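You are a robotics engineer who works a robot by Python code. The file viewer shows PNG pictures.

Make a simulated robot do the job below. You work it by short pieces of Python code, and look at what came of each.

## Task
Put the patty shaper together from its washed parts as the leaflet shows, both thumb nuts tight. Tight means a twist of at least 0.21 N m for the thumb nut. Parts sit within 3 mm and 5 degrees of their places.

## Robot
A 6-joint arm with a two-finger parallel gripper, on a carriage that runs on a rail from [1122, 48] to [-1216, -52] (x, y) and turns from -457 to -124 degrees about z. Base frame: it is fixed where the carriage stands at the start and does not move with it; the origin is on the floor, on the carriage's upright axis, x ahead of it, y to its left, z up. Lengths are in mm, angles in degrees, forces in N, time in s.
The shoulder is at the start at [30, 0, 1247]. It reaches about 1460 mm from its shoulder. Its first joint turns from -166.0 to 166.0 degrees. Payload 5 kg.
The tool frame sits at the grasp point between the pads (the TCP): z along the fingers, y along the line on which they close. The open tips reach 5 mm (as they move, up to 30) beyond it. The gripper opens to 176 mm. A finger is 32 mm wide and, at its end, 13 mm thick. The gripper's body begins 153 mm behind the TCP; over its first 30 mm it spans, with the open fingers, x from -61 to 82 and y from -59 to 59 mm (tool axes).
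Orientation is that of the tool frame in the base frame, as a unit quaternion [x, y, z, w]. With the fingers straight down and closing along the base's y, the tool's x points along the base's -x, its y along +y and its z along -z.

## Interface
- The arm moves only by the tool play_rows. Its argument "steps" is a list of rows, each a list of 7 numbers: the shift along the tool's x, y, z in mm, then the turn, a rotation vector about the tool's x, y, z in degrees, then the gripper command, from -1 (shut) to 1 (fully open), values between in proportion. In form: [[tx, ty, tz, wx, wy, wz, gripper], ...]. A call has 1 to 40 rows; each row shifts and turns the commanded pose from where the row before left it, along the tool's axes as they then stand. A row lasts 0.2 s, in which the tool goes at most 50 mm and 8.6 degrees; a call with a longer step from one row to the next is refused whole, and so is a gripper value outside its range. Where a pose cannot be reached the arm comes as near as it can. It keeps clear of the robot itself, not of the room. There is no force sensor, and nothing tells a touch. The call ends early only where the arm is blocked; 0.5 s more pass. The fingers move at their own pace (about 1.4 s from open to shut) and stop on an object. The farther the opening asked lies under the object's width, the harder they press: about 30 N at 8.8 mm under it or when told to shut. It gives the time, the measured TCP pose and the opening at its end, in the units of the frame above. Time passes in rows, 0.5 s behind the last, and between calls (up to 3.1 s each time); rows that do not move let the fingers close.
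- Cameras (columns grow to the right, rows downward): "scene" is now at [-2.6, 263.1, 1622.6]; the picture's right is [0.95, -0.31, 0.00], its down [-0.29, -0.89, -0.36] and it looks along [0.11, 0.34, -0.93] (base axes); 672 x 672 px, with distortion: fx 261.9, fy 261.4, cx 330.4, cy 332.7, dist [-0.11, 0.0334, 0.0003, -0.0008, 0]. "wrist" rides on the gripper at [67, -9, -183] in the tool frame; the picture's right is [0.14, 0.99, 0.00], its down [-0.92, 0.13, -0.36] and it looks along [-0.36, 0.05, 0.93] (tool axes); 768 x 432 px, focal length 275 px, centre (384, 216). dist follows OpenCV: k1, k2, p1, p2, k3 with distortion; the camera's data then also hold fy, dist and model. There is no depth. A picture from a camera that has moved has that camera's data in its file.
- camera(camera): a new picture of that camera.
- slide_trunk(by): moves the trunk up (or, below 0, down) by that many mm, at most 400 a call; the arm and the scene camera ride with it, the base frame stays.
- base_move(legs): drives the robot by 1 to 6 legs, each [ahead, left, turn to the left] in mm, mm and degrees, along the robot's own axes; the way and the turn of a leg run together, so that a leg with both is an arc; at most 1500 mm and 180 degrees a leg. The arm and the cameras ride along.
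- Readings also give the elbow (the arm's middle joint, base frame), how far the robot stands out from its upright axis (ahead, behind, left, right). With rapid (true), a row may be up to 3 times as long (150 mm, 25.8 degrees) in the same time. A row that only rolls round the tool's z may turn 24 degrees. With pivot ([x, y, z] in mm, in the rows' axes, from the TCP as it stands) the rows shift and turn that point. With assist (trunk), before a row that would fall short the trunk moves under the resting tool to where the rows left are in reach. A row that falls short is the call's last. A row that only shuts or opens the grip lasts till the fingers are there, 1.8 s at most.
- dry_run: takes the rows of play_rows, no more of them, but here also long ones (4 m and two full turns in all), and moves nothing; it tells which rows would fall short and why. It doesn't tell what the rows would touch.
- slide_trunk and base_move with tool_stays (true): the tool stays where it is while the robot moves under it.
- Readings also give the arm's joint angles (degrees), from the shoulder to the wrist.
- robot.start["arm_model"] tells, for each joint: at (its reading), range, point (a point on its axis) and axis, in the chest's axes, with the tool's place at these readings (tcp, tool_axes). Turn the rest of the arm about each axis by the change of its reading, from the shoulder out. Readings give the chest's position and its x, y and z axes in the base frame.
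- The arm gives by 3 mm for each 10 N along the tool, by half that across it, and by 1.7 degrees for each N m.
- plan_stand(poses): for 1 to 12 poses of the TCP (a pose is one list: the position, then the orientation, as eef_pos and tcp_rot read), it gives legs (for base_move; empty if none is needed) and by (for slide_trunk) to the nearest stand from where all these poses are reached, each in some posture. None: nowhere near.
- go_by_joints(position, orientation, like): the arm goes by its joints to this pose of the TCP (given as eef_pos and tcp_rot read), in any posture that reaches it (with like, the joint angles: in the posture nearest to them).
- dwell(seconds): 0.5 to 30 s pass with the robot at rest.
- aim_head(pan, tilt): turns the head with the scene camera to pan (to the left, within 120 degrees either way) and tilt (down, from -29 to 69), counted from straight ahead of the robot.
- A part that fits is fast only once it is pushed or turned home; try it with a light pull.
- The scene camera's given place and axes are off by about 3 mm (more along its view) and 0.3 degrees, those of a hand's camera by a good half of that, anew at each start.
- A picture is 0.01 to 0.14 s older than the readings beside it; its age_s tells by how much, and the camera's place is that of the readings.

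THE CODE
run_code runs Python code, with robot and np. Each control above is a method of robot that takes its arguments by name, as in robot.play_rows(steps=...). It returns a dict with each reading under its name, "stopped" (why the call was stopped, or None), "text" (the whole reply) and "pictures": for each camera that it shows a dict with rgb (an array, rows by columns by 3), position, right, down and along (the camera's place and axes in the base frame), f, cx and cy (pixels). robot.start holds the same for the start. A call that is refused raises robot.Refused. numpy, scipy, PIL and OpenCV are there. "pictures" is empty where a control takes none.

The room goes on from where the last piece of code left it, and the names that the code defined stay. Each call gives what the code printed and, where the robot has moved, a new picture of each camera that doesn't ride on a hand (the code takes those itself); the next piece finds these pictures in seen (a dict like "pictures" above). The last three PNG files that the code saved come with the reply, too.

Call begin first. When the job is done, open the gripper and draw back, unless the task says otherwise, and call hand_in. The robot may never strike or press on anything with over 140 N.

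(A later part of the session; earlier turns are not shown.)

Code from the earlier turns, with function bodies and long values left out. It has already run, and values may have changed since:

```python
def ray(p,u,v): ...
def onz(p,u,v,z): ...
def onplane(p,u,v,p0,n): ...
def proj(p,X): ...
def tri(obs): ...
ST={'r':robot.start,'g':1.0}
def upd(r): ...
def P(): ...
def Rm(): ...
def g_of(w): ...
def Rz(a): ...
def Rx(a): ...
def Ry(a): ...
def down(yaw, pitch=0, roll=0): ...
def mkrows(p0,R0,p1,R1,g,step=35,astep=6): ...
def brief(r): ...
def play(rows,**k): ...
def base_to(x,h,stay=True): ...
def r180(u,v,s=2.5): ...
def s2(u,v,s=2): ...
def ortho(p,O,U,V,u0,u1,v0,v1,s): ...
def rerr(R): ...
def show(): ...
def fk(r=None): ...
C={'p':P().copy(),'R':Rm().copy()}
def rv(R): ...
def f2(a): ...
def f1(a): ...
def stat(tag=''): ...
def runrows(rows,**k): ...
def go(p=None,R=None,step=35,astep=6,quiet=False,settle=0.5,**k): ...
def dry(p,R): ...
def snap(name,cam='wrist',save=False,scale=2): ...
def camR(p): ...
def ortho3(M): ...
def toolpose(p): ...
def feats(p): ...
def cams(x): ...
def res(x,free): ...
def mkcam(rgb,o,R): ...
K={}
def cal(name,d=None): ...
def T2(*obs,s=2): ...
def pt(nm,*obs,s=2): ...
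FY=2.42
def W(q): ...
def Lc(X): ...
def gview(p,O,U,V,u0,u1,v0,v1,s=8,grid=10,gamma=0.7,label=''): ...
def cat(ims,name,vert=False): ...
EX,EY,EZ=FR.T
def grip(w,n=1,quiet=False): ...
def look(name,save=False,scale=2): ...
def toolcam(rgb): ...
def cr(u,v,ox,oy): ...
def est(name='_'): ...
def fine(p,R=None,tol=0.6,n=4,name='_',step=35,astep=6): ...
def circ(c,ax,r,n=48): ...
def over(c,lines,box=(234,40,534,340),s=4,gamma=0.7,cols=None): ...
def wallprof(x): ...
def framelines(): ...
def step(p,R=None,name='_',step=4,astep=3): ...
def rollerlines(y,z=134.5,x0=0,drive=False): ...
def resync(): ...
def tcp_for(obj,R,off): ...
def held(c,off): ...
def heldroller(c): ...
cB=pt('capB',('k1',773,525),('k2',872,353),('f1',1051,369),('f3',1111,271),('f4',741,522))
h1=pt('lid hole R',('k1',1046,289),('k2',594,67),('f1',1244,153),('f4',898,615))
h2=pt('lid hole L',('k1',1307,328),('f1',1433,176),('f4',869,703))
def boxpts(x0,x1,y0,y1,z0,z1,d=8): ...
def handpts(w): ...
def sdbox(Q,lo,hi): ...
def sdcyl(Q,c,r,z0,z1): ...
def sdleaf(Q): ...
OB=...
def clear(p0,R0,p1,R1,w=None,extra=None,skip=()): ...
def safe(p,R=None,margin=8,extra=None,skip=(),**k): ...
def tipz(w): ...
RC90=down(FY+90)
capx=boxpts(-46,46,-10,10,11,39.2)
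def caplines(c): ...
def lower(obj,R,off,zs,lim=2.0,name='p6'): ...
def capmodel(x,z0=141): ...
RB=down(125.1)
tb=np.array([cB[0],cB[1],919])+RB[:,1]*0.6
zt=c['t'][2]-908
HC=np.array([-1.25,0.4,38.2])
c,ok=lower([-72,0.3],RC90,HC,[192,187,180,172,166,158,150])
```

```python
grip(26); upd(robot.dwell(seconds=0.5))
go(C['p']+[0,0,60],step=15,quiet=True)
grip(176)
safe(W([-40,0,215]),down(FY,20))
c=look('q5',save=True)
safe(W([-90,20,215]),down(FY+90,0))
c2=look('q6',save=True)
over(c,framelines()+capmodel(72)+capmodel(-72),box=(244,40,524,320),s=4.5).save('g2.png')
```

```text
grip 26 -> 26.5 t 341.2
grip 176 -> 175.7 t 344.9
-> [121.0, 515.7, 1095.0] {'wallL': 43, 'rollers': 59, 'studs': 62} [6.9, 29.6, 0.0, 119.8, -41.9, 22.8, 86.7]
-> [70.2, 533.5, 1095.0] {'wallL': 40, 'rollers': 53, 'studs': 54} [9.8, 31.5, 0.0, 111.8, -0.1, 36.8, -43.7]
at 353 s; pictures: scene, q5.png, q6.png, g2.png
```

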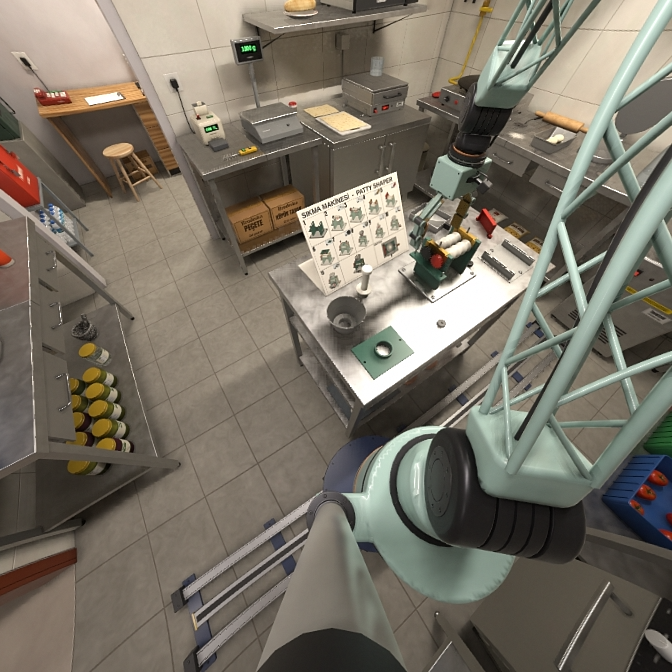

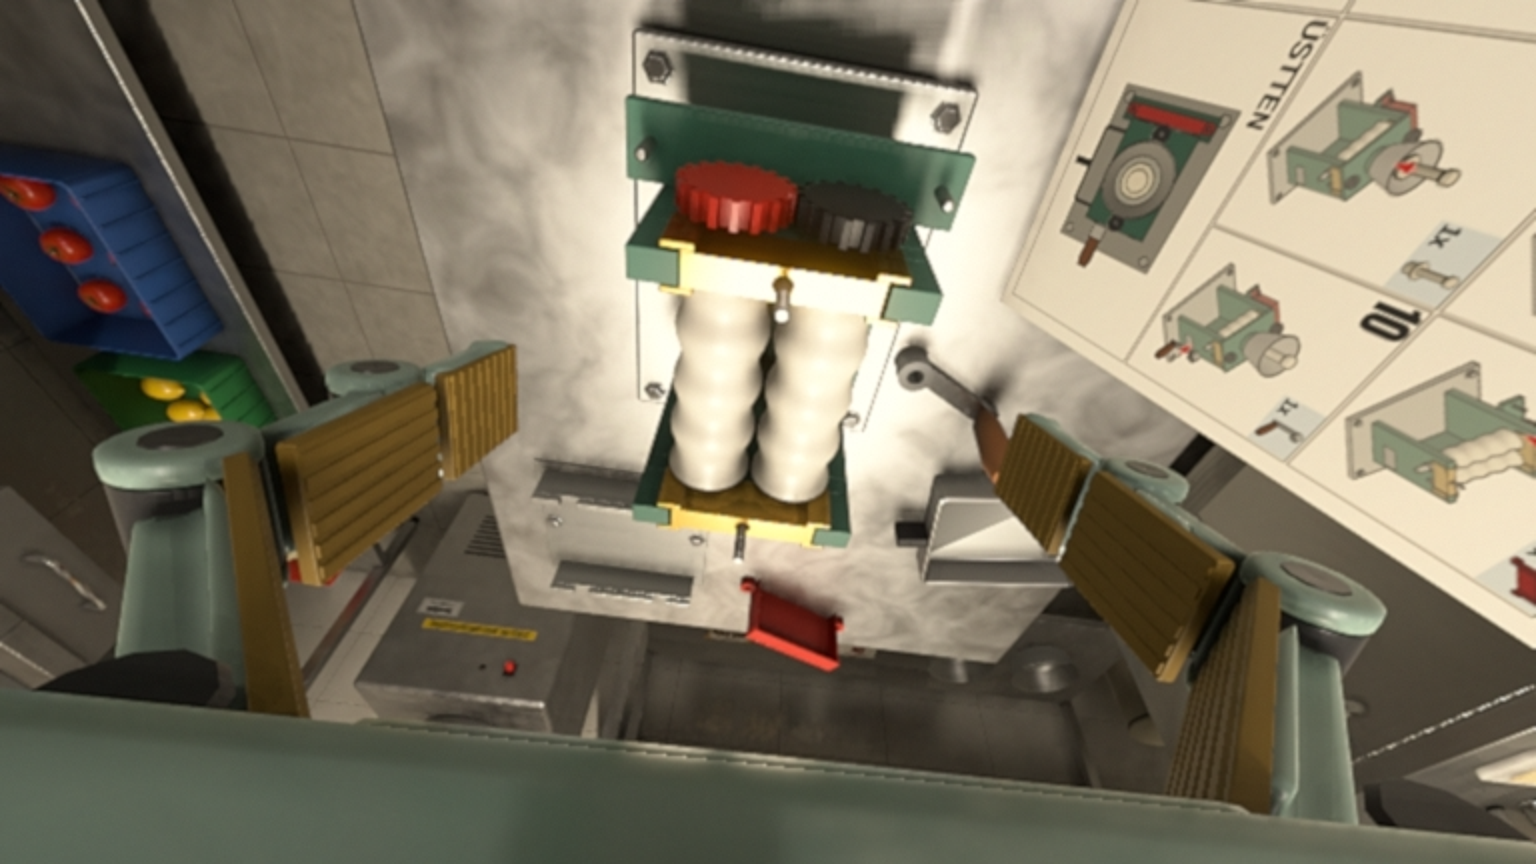

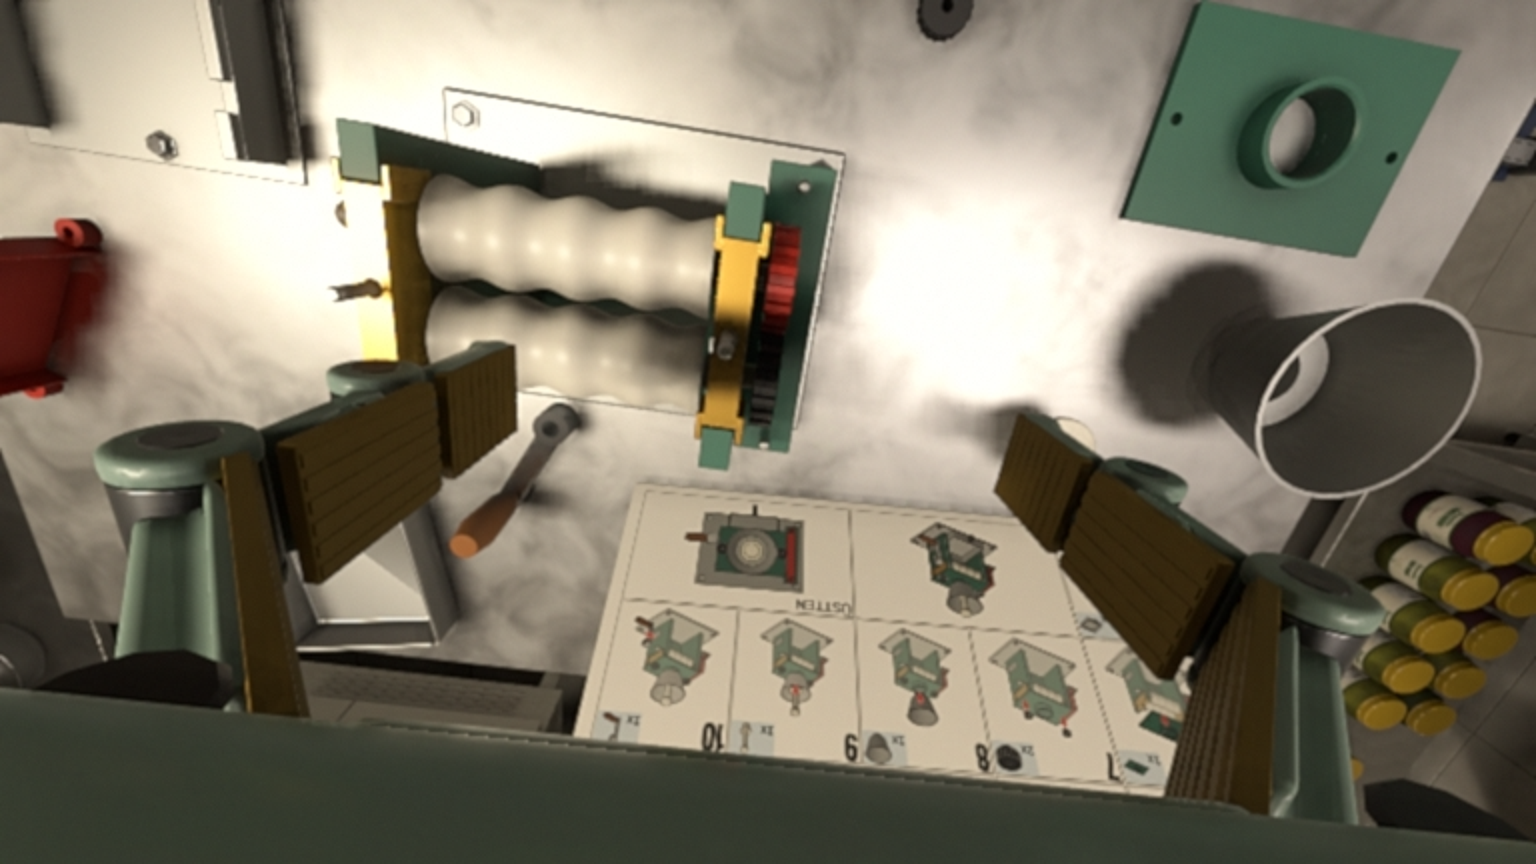

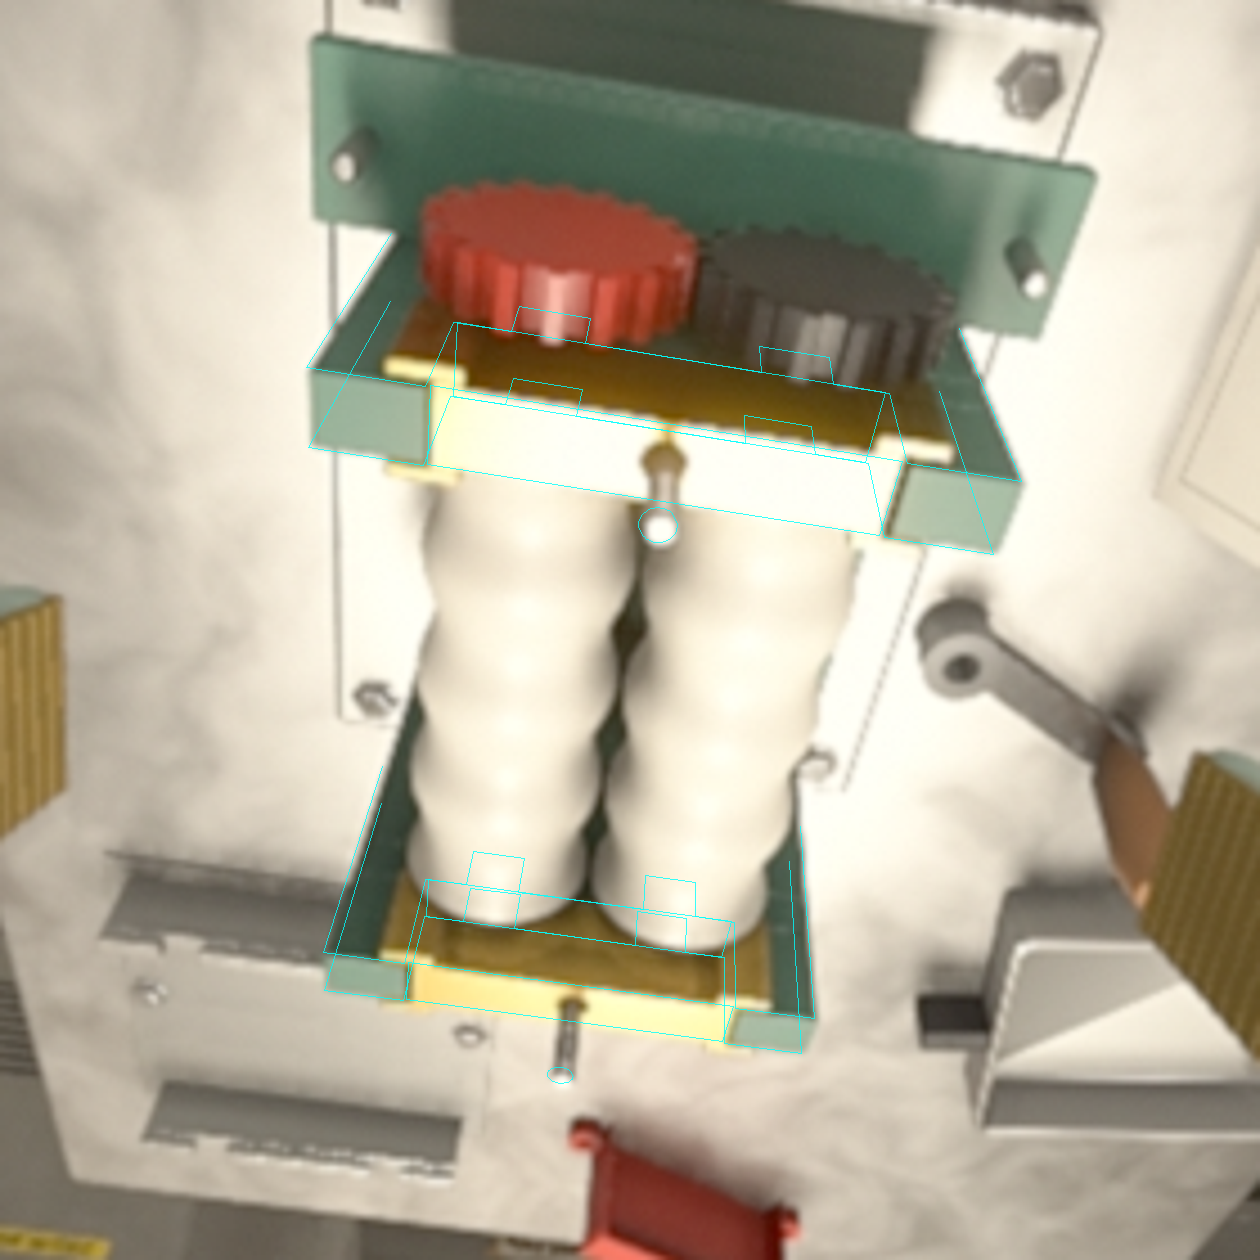

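```python
pF=pt('pinF',('f2',604,76),('f3',1048,144),('q5',641,153),('q6',804,186),('k1',529,488),('k2',681,600))
pB=pt('pinB',('f2',919,111),('f3',950,403),('q5',947,205),('q6',764,445),('k2',954,629))
print(Lc(pF),Lc(pB))
print('ledge',Lc(pt('l1',('q5',627,96),('q6',836,167),('f2',590,32),('k2',670,543))),Lc(pt('l2',('q5',976,155),('q6',790,452),('f2',942,71),('k2',968,577))))
e1=pt('eye1',('r1',689,526),('r2',977,383),('r3',620,221),('r4',621,400),('f1',240,301),('f3',201,177))
e2=pt('eye2',('r4',376,282),('c1',305,159))
print(np.linalg.norm(e1-e2),np.degrees(np.arctan2(*(e2-e1)[[1,0]])))
t1=pt('top1',('r3',601,281),('r1',659,571),('r4',583,438),('f3',114,212))
t2=pt('top2',('r3',820,406),('r1',567,712),('c1',190,114),('f3',137,354))
t3=pt('top3',('r3',839,377),('r1',594,724),('c1',238,139),('f3',167,363))
t4=pt('top4',('r3',621,247),('r1',686,580),('r4',574,467),('f3',152,225))
```

```text
pinF [67.7, 448.9, 1001.8] [0.0, 0.4, 0.9, 0.1, 0.7, 0.3]
pinB [61.7, 578.1, 1001.9] [0.9, 0.2, 0.3, 0.2, 0.8]
[-96.  -64.5 121.8] [-96.5  64.9 121.9]
l1 [52.8, 437.3, 979.2] [0.6, 1.0, 0.4, 0.9]
l2 [45.3, 588.1, 980.8] [0.5, 0.5, 1.1, 0.2]
ledge [-111.4  -75.4   99.2] [-112.6   75.6  100.8]
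eye1 [531.3, 559.7, 893.0] [0.2, 0.8, 0.5, 0.8, 1.2, 0.4]
eye2 [585.4, 677.5, 892.0] [0.1, 0.1]
129.67451293078886 65.33016422600188
top1 [542.7, 564.9, 941.5] [1.5, 1.2, 1.7, 1.2]
top2 [587.8, 667.1, 944.4] [0.4, 1.4, 0.2, 1.2]
top3 [571.2, 673.0, 944.3] [0.2, 0.6, 0.4, 0.8]
top4 [525.8, 570.9, 941.6] [1.6, 1.7, 1.3, 0.1]
at 353 s; pictures: none, as the robot has not moved
```

```python
safe(W([100,0,260]),down(FY+110,0),settle=0)
base_to(-150,59); resync()
gC=(e1+e2)/2; gy=65.33
RG=down(gy+90)
safe([gC[0],gC[1],1100],RG,settle=0)
safe([gC[0],gC[1],1000],RG)
c=look('p1',save=True)
GU=-RG[:,0]; GV=RG[:,1]
cat([gview(c,[gC[0],gC[1],z],GV,GU,-85,85,-25,25,8,label=str(z),grid=5) for z in (892.5,943.5)],'g1',True)
```

```text
-> [260.8, 521.6, 1140.0] {'studs': 32, 'wallR': 51, 'rollers': 53} [20.2, 37.9, 0.0, 91.0, 0.0, 51.4, -74.2]
t 360.8 p [265.3, 526.8, 1140.4] q [0.834, -0.552, 0.001, 0.001] open 175.7 j [6.7, 25.2, 0.0, 116.9, -0.2, 37.9, -60.4] 
[-140.8, -8.2, 59.0]
-> [558.4, 618.6, 1100.0] {'studs': 56, 'wallR': 75, 'rollers': 85} [17.9, 46.4, 0.0, 78.6, 0.1, 55.3, -114.3]
-> [558.4, 618.6, 1000.0] {'guard': 43, 'rack': 73, 'table': 115} [17.9, 51.1, 0.0, 81.7, -0.1, 47.2, -114.1]
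at 365 s; pictures: scene, p1.png, g1.png
```

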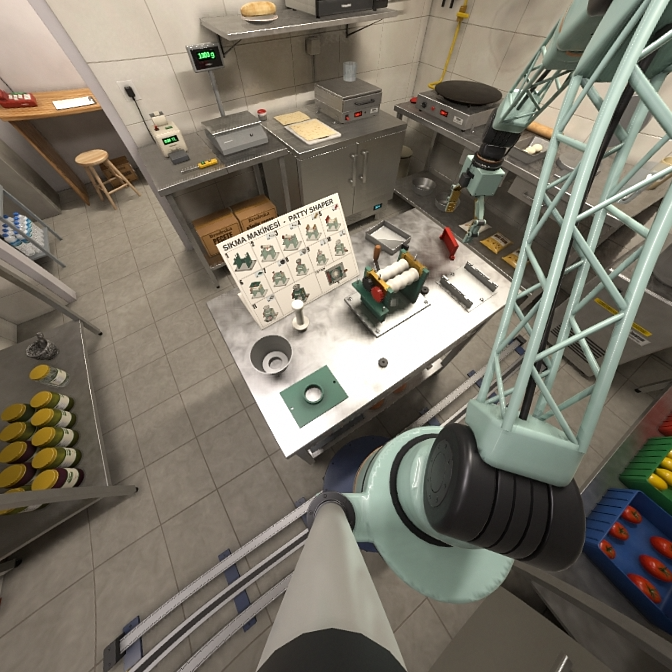

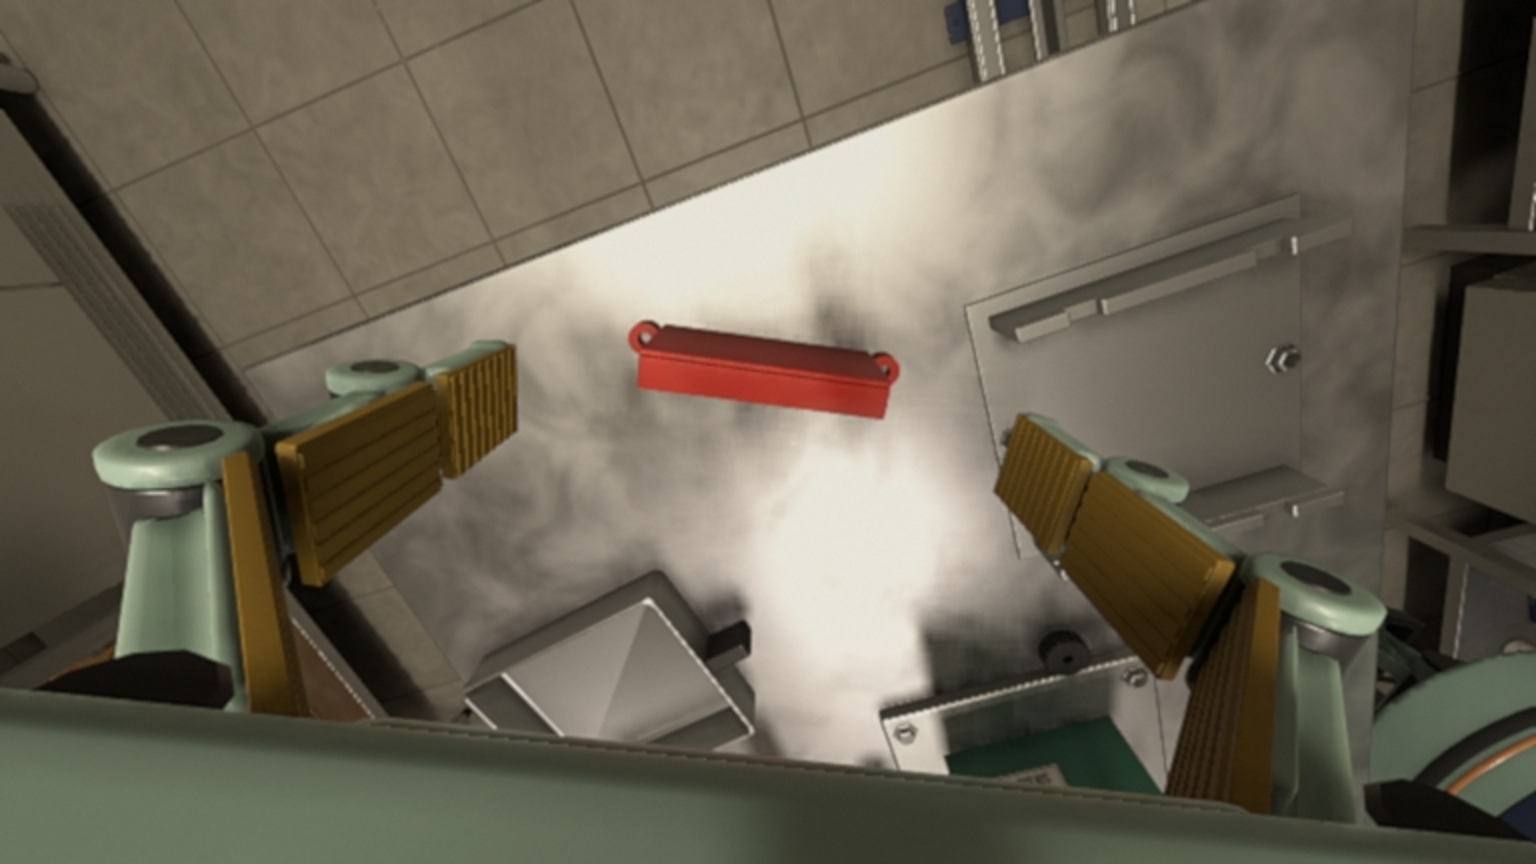

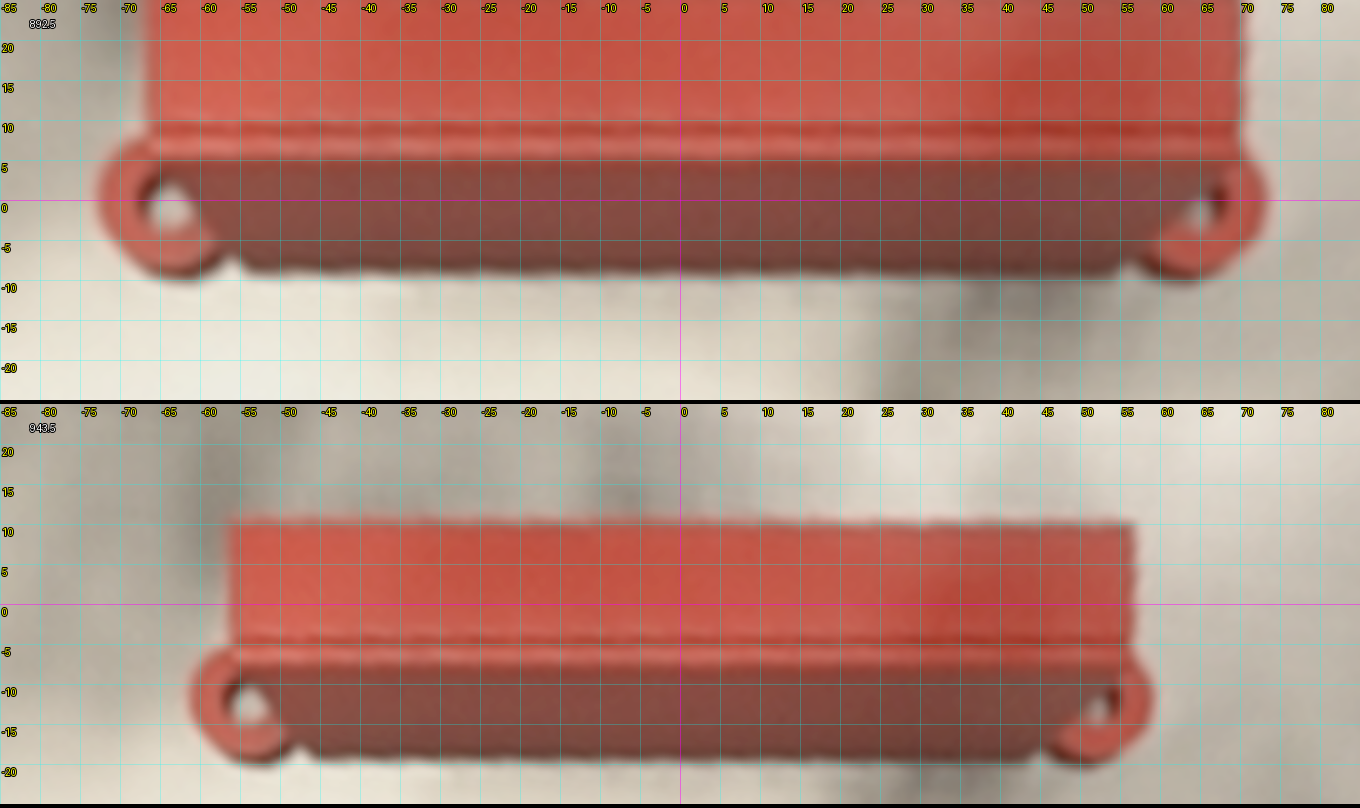

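```python
grip(130)
tg=np.array([gC[0],gC[1],946.5])+RG[:,0]*4+GV*-0.4
go(tg+[0,0,30],RG,step=15,quiet=True)
c=fine(tg,RG,n=2,step=10,name='p1')
grip(0); upd(robot.dwell(seconds=0.5)); c=look('p2'); print(c['t'],ST['r']['opening'])
zg=c['t'][2]-880
step(C['p']+[0,0,6],step=3,name='p3')
step(C['p']+[0,0,30],step=10,name='p4')
cat([gview(toolcam(K[k]['rgb']),[0,0,z],[0,1,0],[-1,0,0],-85,85,-20,22,8,label=k+' %.1f'%z,grid=5) for z in(zg-12.5,zg-63.5) for k in('p2','p4')],'g1',True)
```

```text
grip 130 -> 129.5 t 366.2
fine 1 local [404.4, 83.6, 65.5] err [-0.7, 0.7, -1.0] [-0.05, -0.09, 0.41] t 370.2 op 129.5 j [18.0, 54.5, 0.0, 81.8, -0.1, 43.6, -114.7]
grip 0 -> 114.1 t 371.3
[561.3 617.8 945.6] 114.1
cmd [405.1, 82.9, 72.5] at [406.3, 83.2, 72.7] d [1.2, 0.3, 0.2] dR [-0.06, -0.09, 0.39] op 114.1 t 373.1
cmd [405.1, 82.9, 102.5] at [404.1, 81.7, 101.4] d [-1.0, -1.2, -1.1] dR [-0.02, -0.09, 0.3] op 114.1 t 375.4
at 375 s; pictures: scene, g1.png
```

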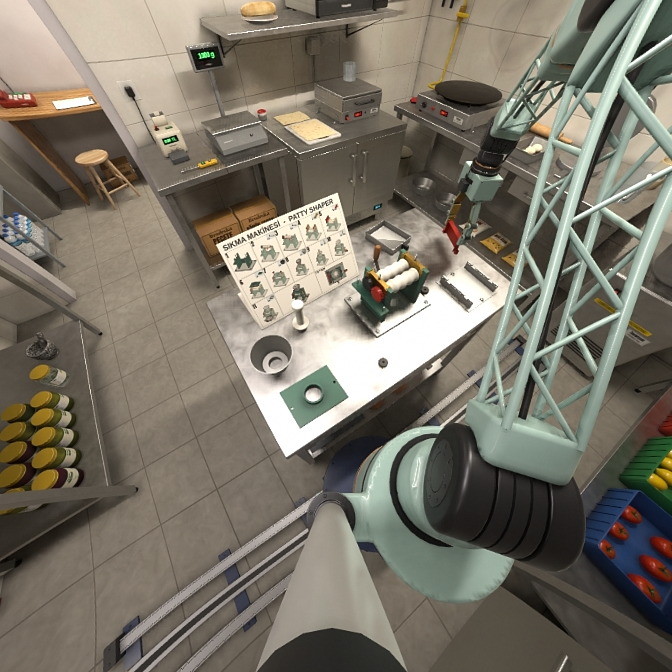

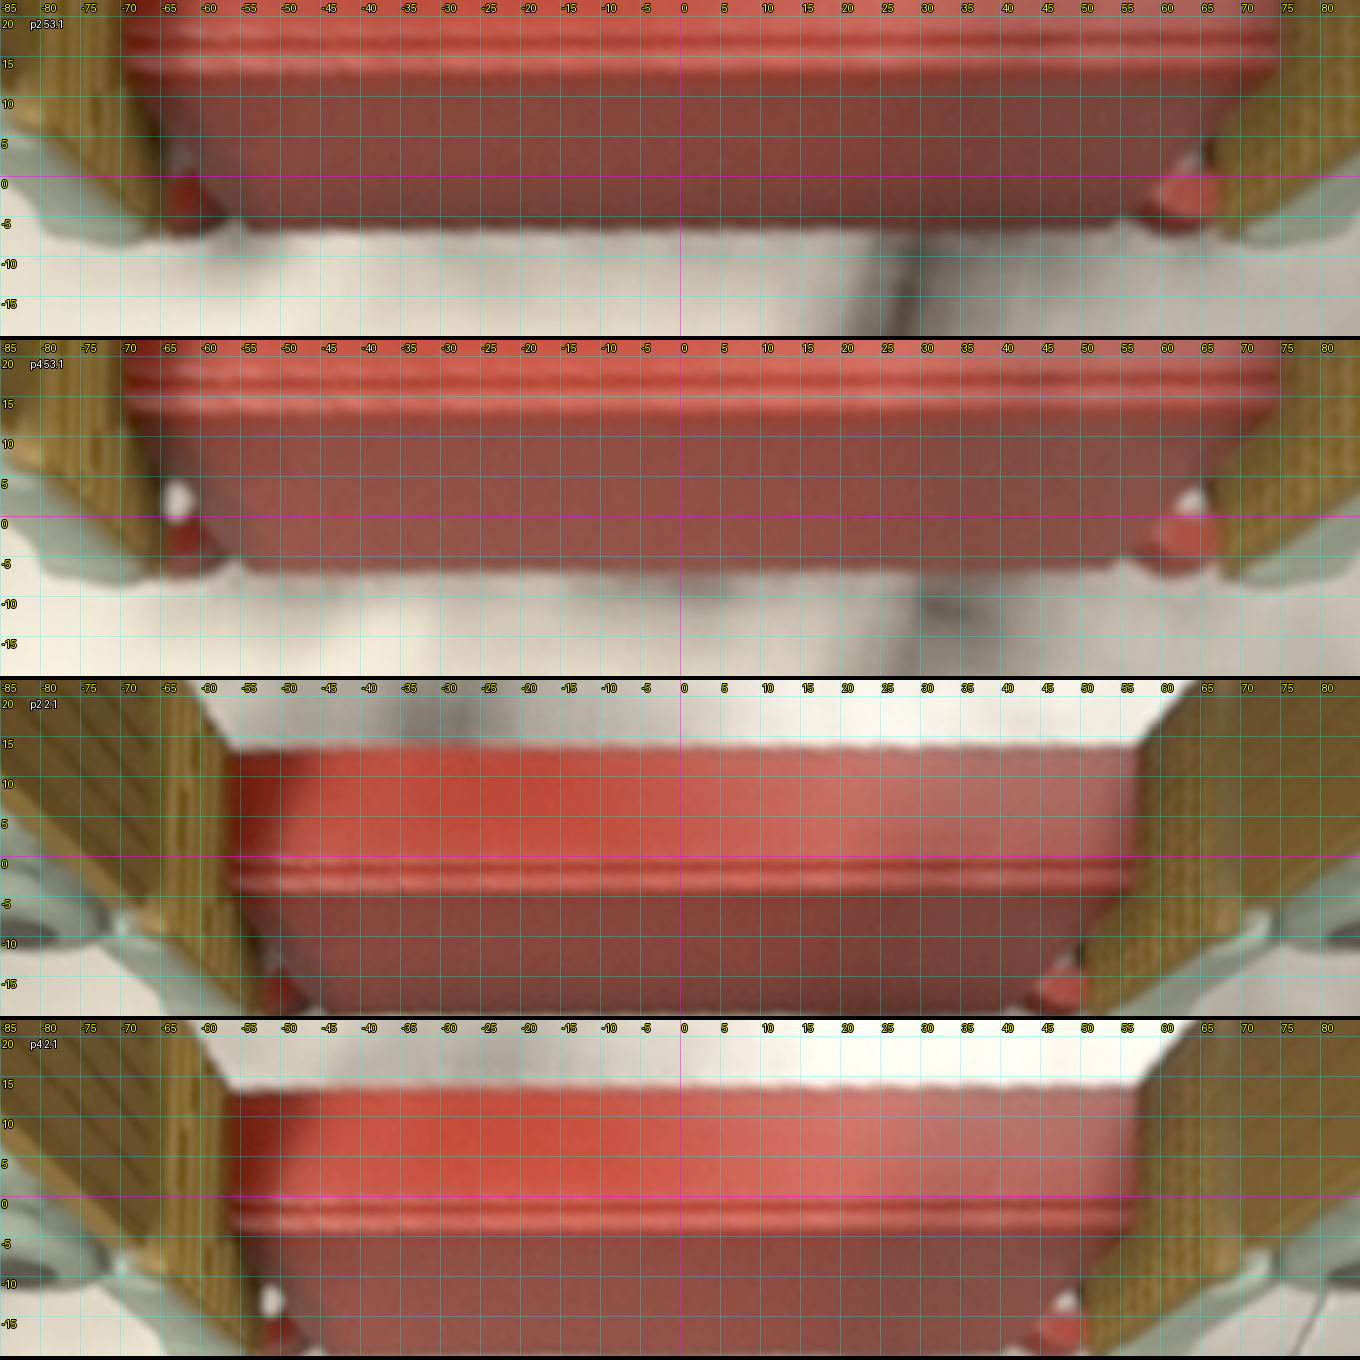

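```python
HG=np.array([-3.05,0.3,zg]); gx=boxpts(-14,5,-73,73,2,66)
del OB['guard']
go([C['p'][0],C['p'][1],1170],step=25,quiet=True,settle=0)
safe([330,540,1180],down(80),extra=gx,settle=0)
base_to(-300,59); resync()
RG2=down(FY+0.2)
safe(tcp_for([-96.2,0.1,225],RG2,HG),RG2,extra=gx)
go(tcp_for([-96.2,0.1,180],RG2,HG),RG2,step=15,quiet=True)
c=fine(tcp_for([-96.2,0.1,165],RG2,HG),RG2,n=2,step=8,name='p5'); print(held(c,HG))
def guardlines(c):
    f=lambda q:c['t']+(np.array(q,float)+HG)@c['R'].T
    return [f([[7.5,-56.7,z],[7.5,56.7,z],[-10.5,56.7,z],[-10.5,-56.7,z],[7.5,-56.7,z]]) for z in(0,-63.5)]+[f(circ([0,y,z],[0,0,1],r)) for y in(-64.7,64.7) for z,r in((-12.5,3.7),(0,8.5))]
pins=[W(circ([-96.2,y,z],[0,0,1],2.6)) for y in(-64.5,64.9) for z in(100,121.8)]
over(c,framelines()+pins+guardlines(c),box=(244,110,524,290),s=5.4).save('g2.png')
```

```text
-> [330.0, 540.0, 1180.0] {'studs': 55, 'wallR': 67, 'rollers': 77} [10.4, 26.1, 0.0, 108.5, 0.0, 45.5, -31.6]
t 384.7 p [333.4, 537.0, 1180.4] q [-0.645, 0.764, -0.001, 0.001] open 114.1 j [18.5, 34.7, 0.0, 91.8, -0.2, 53.5, -39.6] 
[-298.2, -16.2, 58.7]
-> [61.8, 512.9, 1170.6] {'studs': 34, 'wallL': 55, 'wallR': 59} [3.6, 21.0, 0.0, 119.6, 0.0, 39.4, 52.4]
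fine 1 local [-100.0, -1.5, 231.2] err [-0.8, -1.3, 0.6] [0.04, 0.02, -0.23] t 392.6 op 114.1 j [3.7, 25.2, 0.0, 122.2, 0.0, 32.6, 52.8]
[-97.   -1.2 165.6]
at 393 s; pictures: scene, g2.png
```

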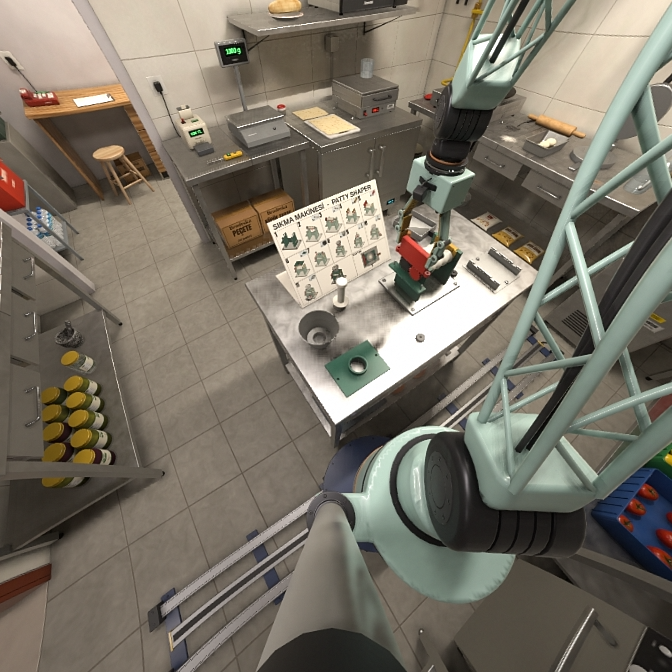

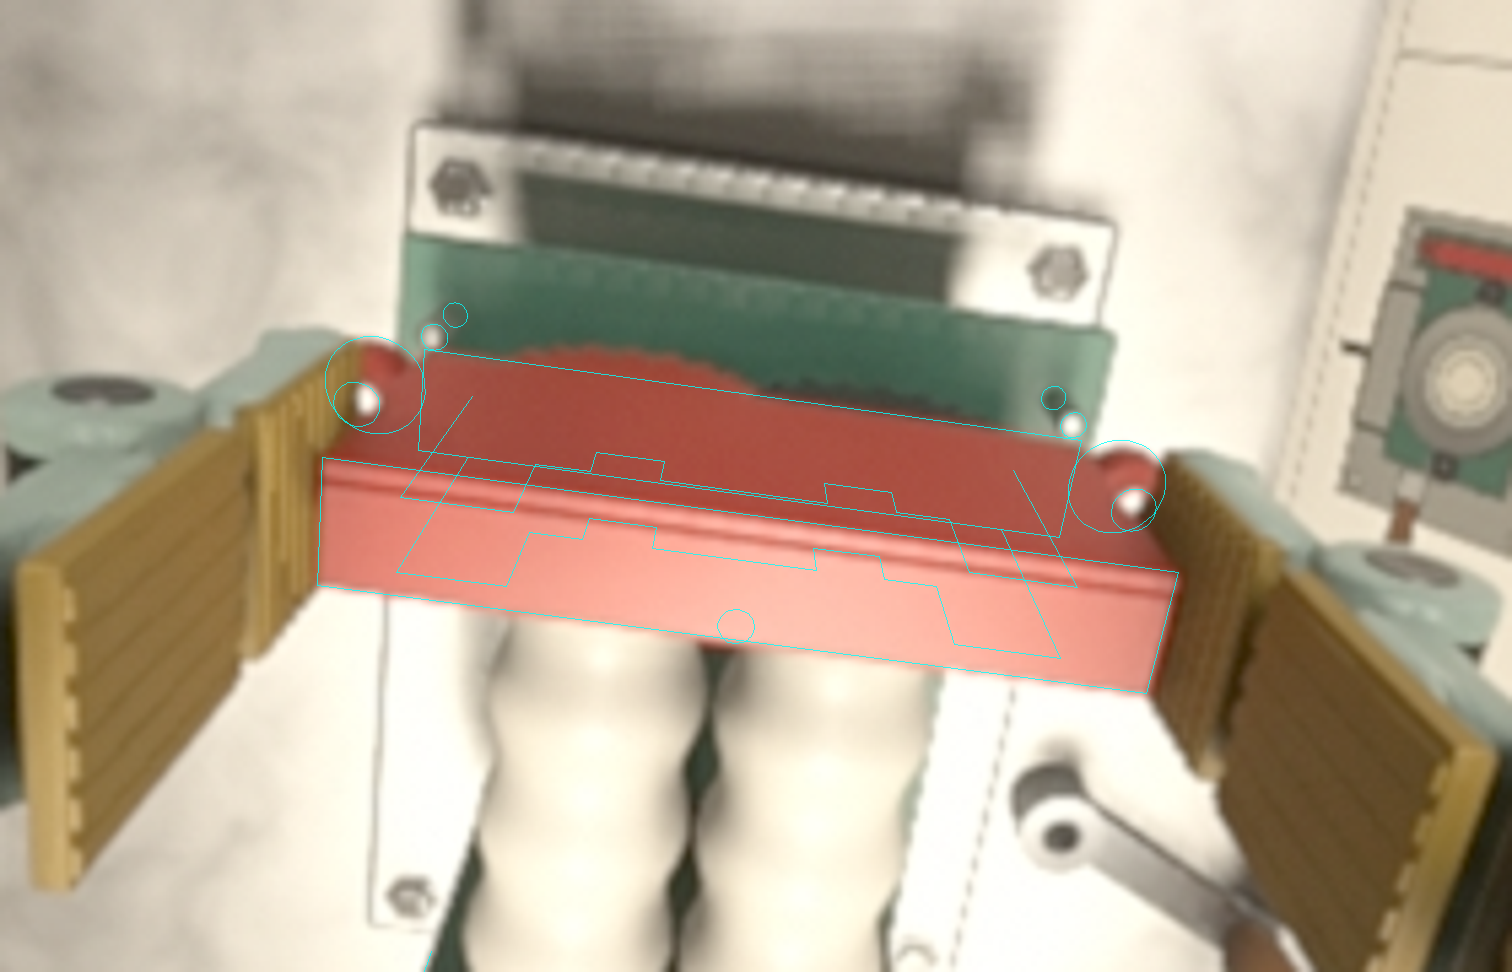

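```python
c,ok=lower([-96.2,0.1],RG2,HG,[152,138])
if ok:
    c=fine(tcp_for([-96.2,0.1,127],RG2,HG),RG2,n=3,step=5,name='p5',tol=0.5); print(held(c,HG))
    c,ok=lower([-96.2,0.1],RG2,HG,[123,118,110,102])
over(c,framelines()+pins+guardlines(c),box=(244,110,524,290),s=5.4).save('g2.png')
```

```text
cmd [-99.2, -0.2, 217.6] at [-99.9, 1.1, 218.1] d [-0.6, 1.3, 0.5] dR [-0.05, 0.02, -0.17] op 114.1 t 394.3
   obj [-96.9, 1.4, 152.5]
cmd [-99.2, -0.2, 203.6] at [-99.1, 0.5, 203.3] d [0.2, 0.7, -0.4] dR [0.04, 0.07, -0.2] op 114.1 t 395.9
   obj [-96.1, 0.8, 137.6]
fine 2 local [-99.4, -0.7, 192.2] err [-0.2, -0.4, -0.4] [-0.05, 0.12, 0.31] t 399.4 op 114.1 j [3.7, 28.2, 0.0, 123.4, 0.0, 28.4, 52.3]
[-96.5  -0.4 126.6]
cmd [-99.2, -0.2, 188.6] at [-99.1, -0.3, 190.0] d [0.2, -0.1, 1.4] dR [0.02, 0.09, 0.21] op 114.1 t 400.5
   obj [-96.1, 0.0, 124.4]
cmd [-99.2, -0.2, 183.6] at [-100.5, 0.6, 184.6] d [-1.2, 0.8, 0.9] dR [-0.01, -0.01, 0.23] op 114.1 t 401.6
   obj [-97.4, 0.9, 118.9]
cmd [-99.2, -0.2, 175.6] at [-99.8, 0.7, 176.8] d [-0.5, 0.9, 1.2] dR [-0.33, -0.15, 0.18] op 114.1 t 402.9
   obj [-96.6, 0.6, 111.2]
cmd [-99.2, -0.2, 167.6] at [-99.9, 0.7, 169.0] d [-0.6, 0.9, 1.4] dR [-0.2, -0.09, 0.19] op 114.1 t 404.1
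   obj [-96.7, 0.8, 103.4]
at 404 s; pictures: scene, g2.png
```

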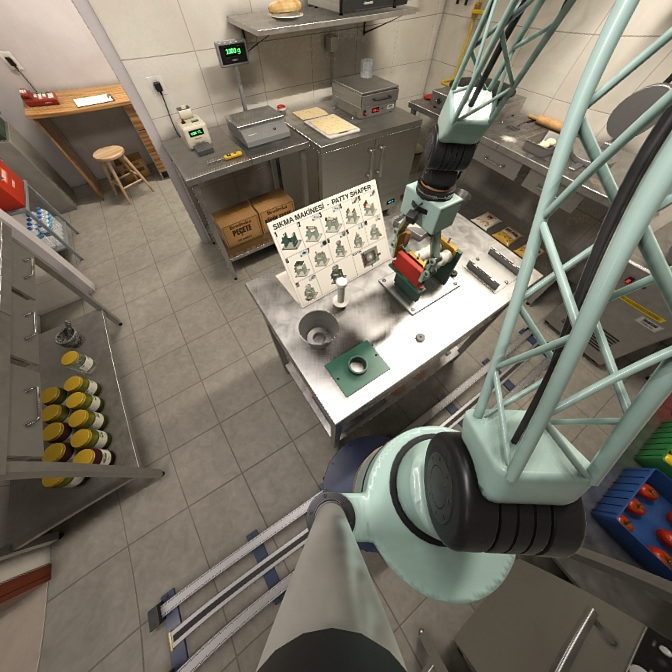

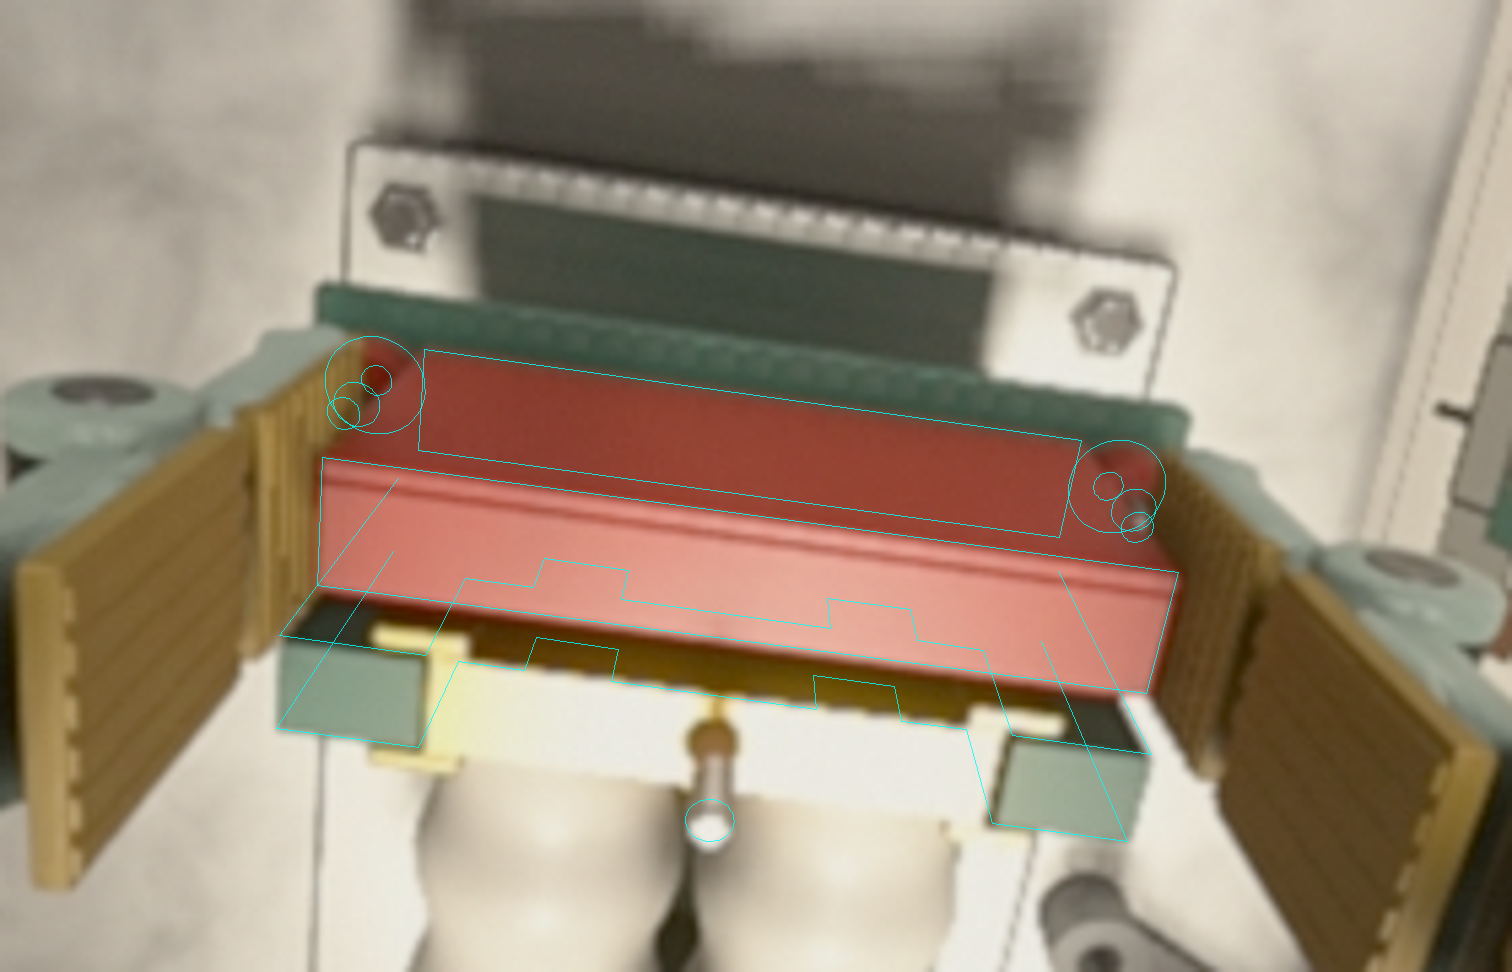

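```python
c,ok=lower([-96.2,0.1],RG2,HG,[98.5,96],lim=3)
step(tcp_for([-96.2,0.1,99],RG2,HG))
grip(132); upd(robot.dwell(seconds=0.5))
go(C['p']+[0,0,70],step=15,quiet=True)
grip(176)
OB['guard']=lambda Q:sdbox(Lc(Q),[-105,-73,100],[-85,73,164])
safe(W([-110,0,200]),down(FY,20))
c=look('q7')
gm=[W([[-103.7,-56.7,z],[-103.7,56.7,z],[-85.7,56.7,z],[-85.7,-56.7,z],[-103.7,-56.7,z]]) for z in(100,163.5)]
over(c,framelines()+pins+gm,box=(254,100,524,330),s=5.4).save('g2.png')
```

```text
cmd [-99.2, -0.2, 164.1] at [-99.8, 0.2, 167.2] d [-0.6, 0.5, 3.1] dR [-0.01, -0.01, 0.11] op 114.1 t 405.3
   obj [-96.7, 0.6, 101.6]
cmd [-99.2, -0.2, 164.6] at [-99.6, 0.0, 166.8] d [-0.3, 0.2, 2.2] dR [-0.05, 0.03, 0.17] op 114.1 t 406.1
grip 132 -> 131.9 t 406.7
grip 176 -> 175.4 t 409.9
-> [51.0, 512.7, 1080.0] {'guard': 34, 'wallL': 44, 'rollers': 57} [-6.9, 25.9, 0.0, 131.7, -54.8, 22.0, 114.6]
at 412 s; pictures: scene, g2.png
```

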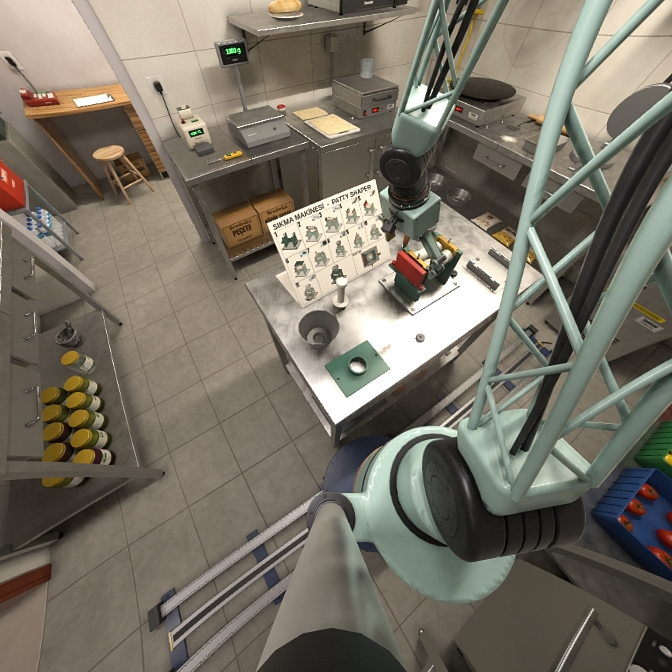

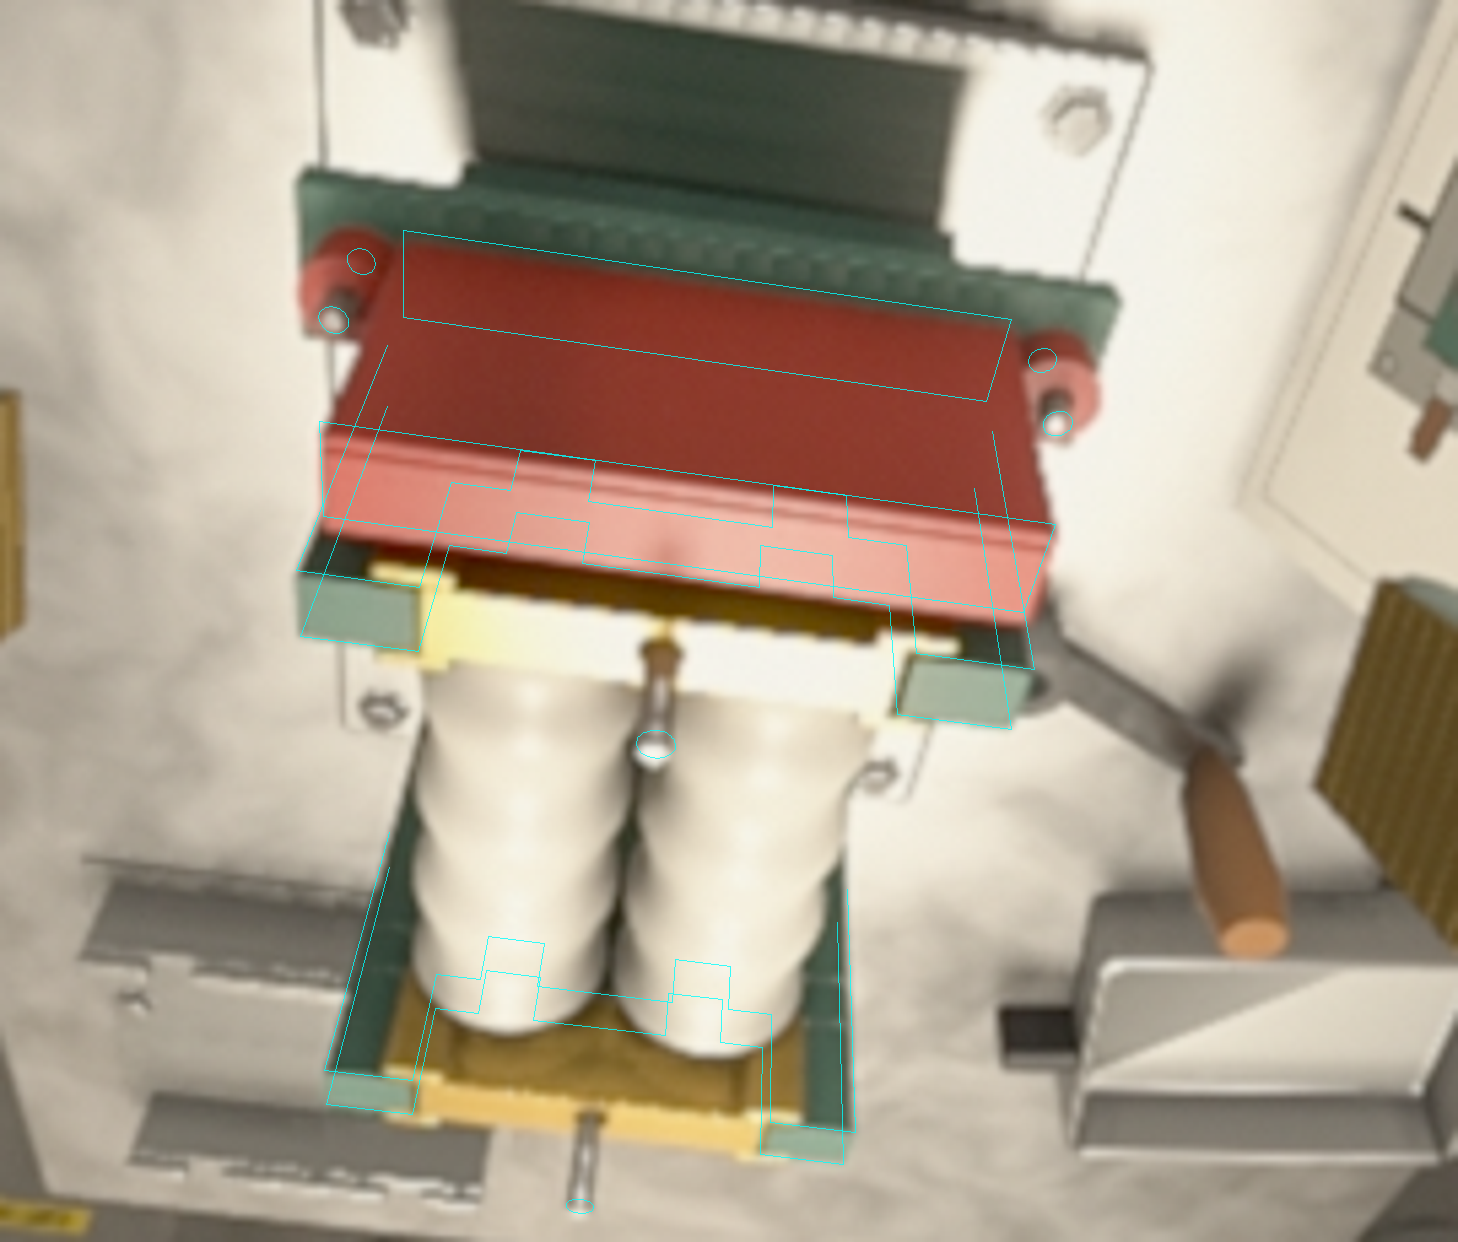

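```python
gview(K['q7'],W([-112,0,0]),EY,EZ,-85,85,85,135,8,grid=5).save('g1.png')
safe([40,480,1130],down(FY),settle=0)
base_to(-600,59); resync()
lC=(h1+h2)/2
safe([lC[0],lC[1],1100],down(FY),settle=0)
safe([lC[0]+20,lC[1],1010],down(FY))
c=look('d1',save=True)
safe([lC[0],lC[1]+30,1030],down(FY+90,5))
c=look('d2',save=True)
```

```text
-> [40.0, 480.0, 1130.0] {'guard': 34, 'wallL': 44, 'rollers': 57} [3.8, 21.3, 0.0, 126.2, 0.1, 32.1, 52.3]
t 419.5 p [41.2, 479.8, 1131.8] q [-0.023, 1.0, 0.001, 0.0] open 175.4 j [21.5, 35.5, 0.0, 97.2, 0.2, 47.2, 34.5] 
[-602.4, -26.8, 58.9]
-> [-228.1, 358.1, 1100.0] {'wallL': 80, 'guard': 81, 'studs': 82} [13.9, 20.4, 0.0, 134.5, -0.2, 24.9, 42.9]
-> [-208.1, 358.1, 1010.0] {'hopper': 30, 'tamper': 90, 'table': 125} [15.1, 29.8, 0.0, 135.9, 0.1, 14.5, 41.5]
-> [-228.1, 388.1, 1030.0] {'hopper': 30, 'tamper': 90, 'table': 125} [13.8, 27.5, 0.0, 137.0, 16.9, 12.8, -63.7]
at 428 s; pictures: scene, g1.png, d1.png, d2.png
```

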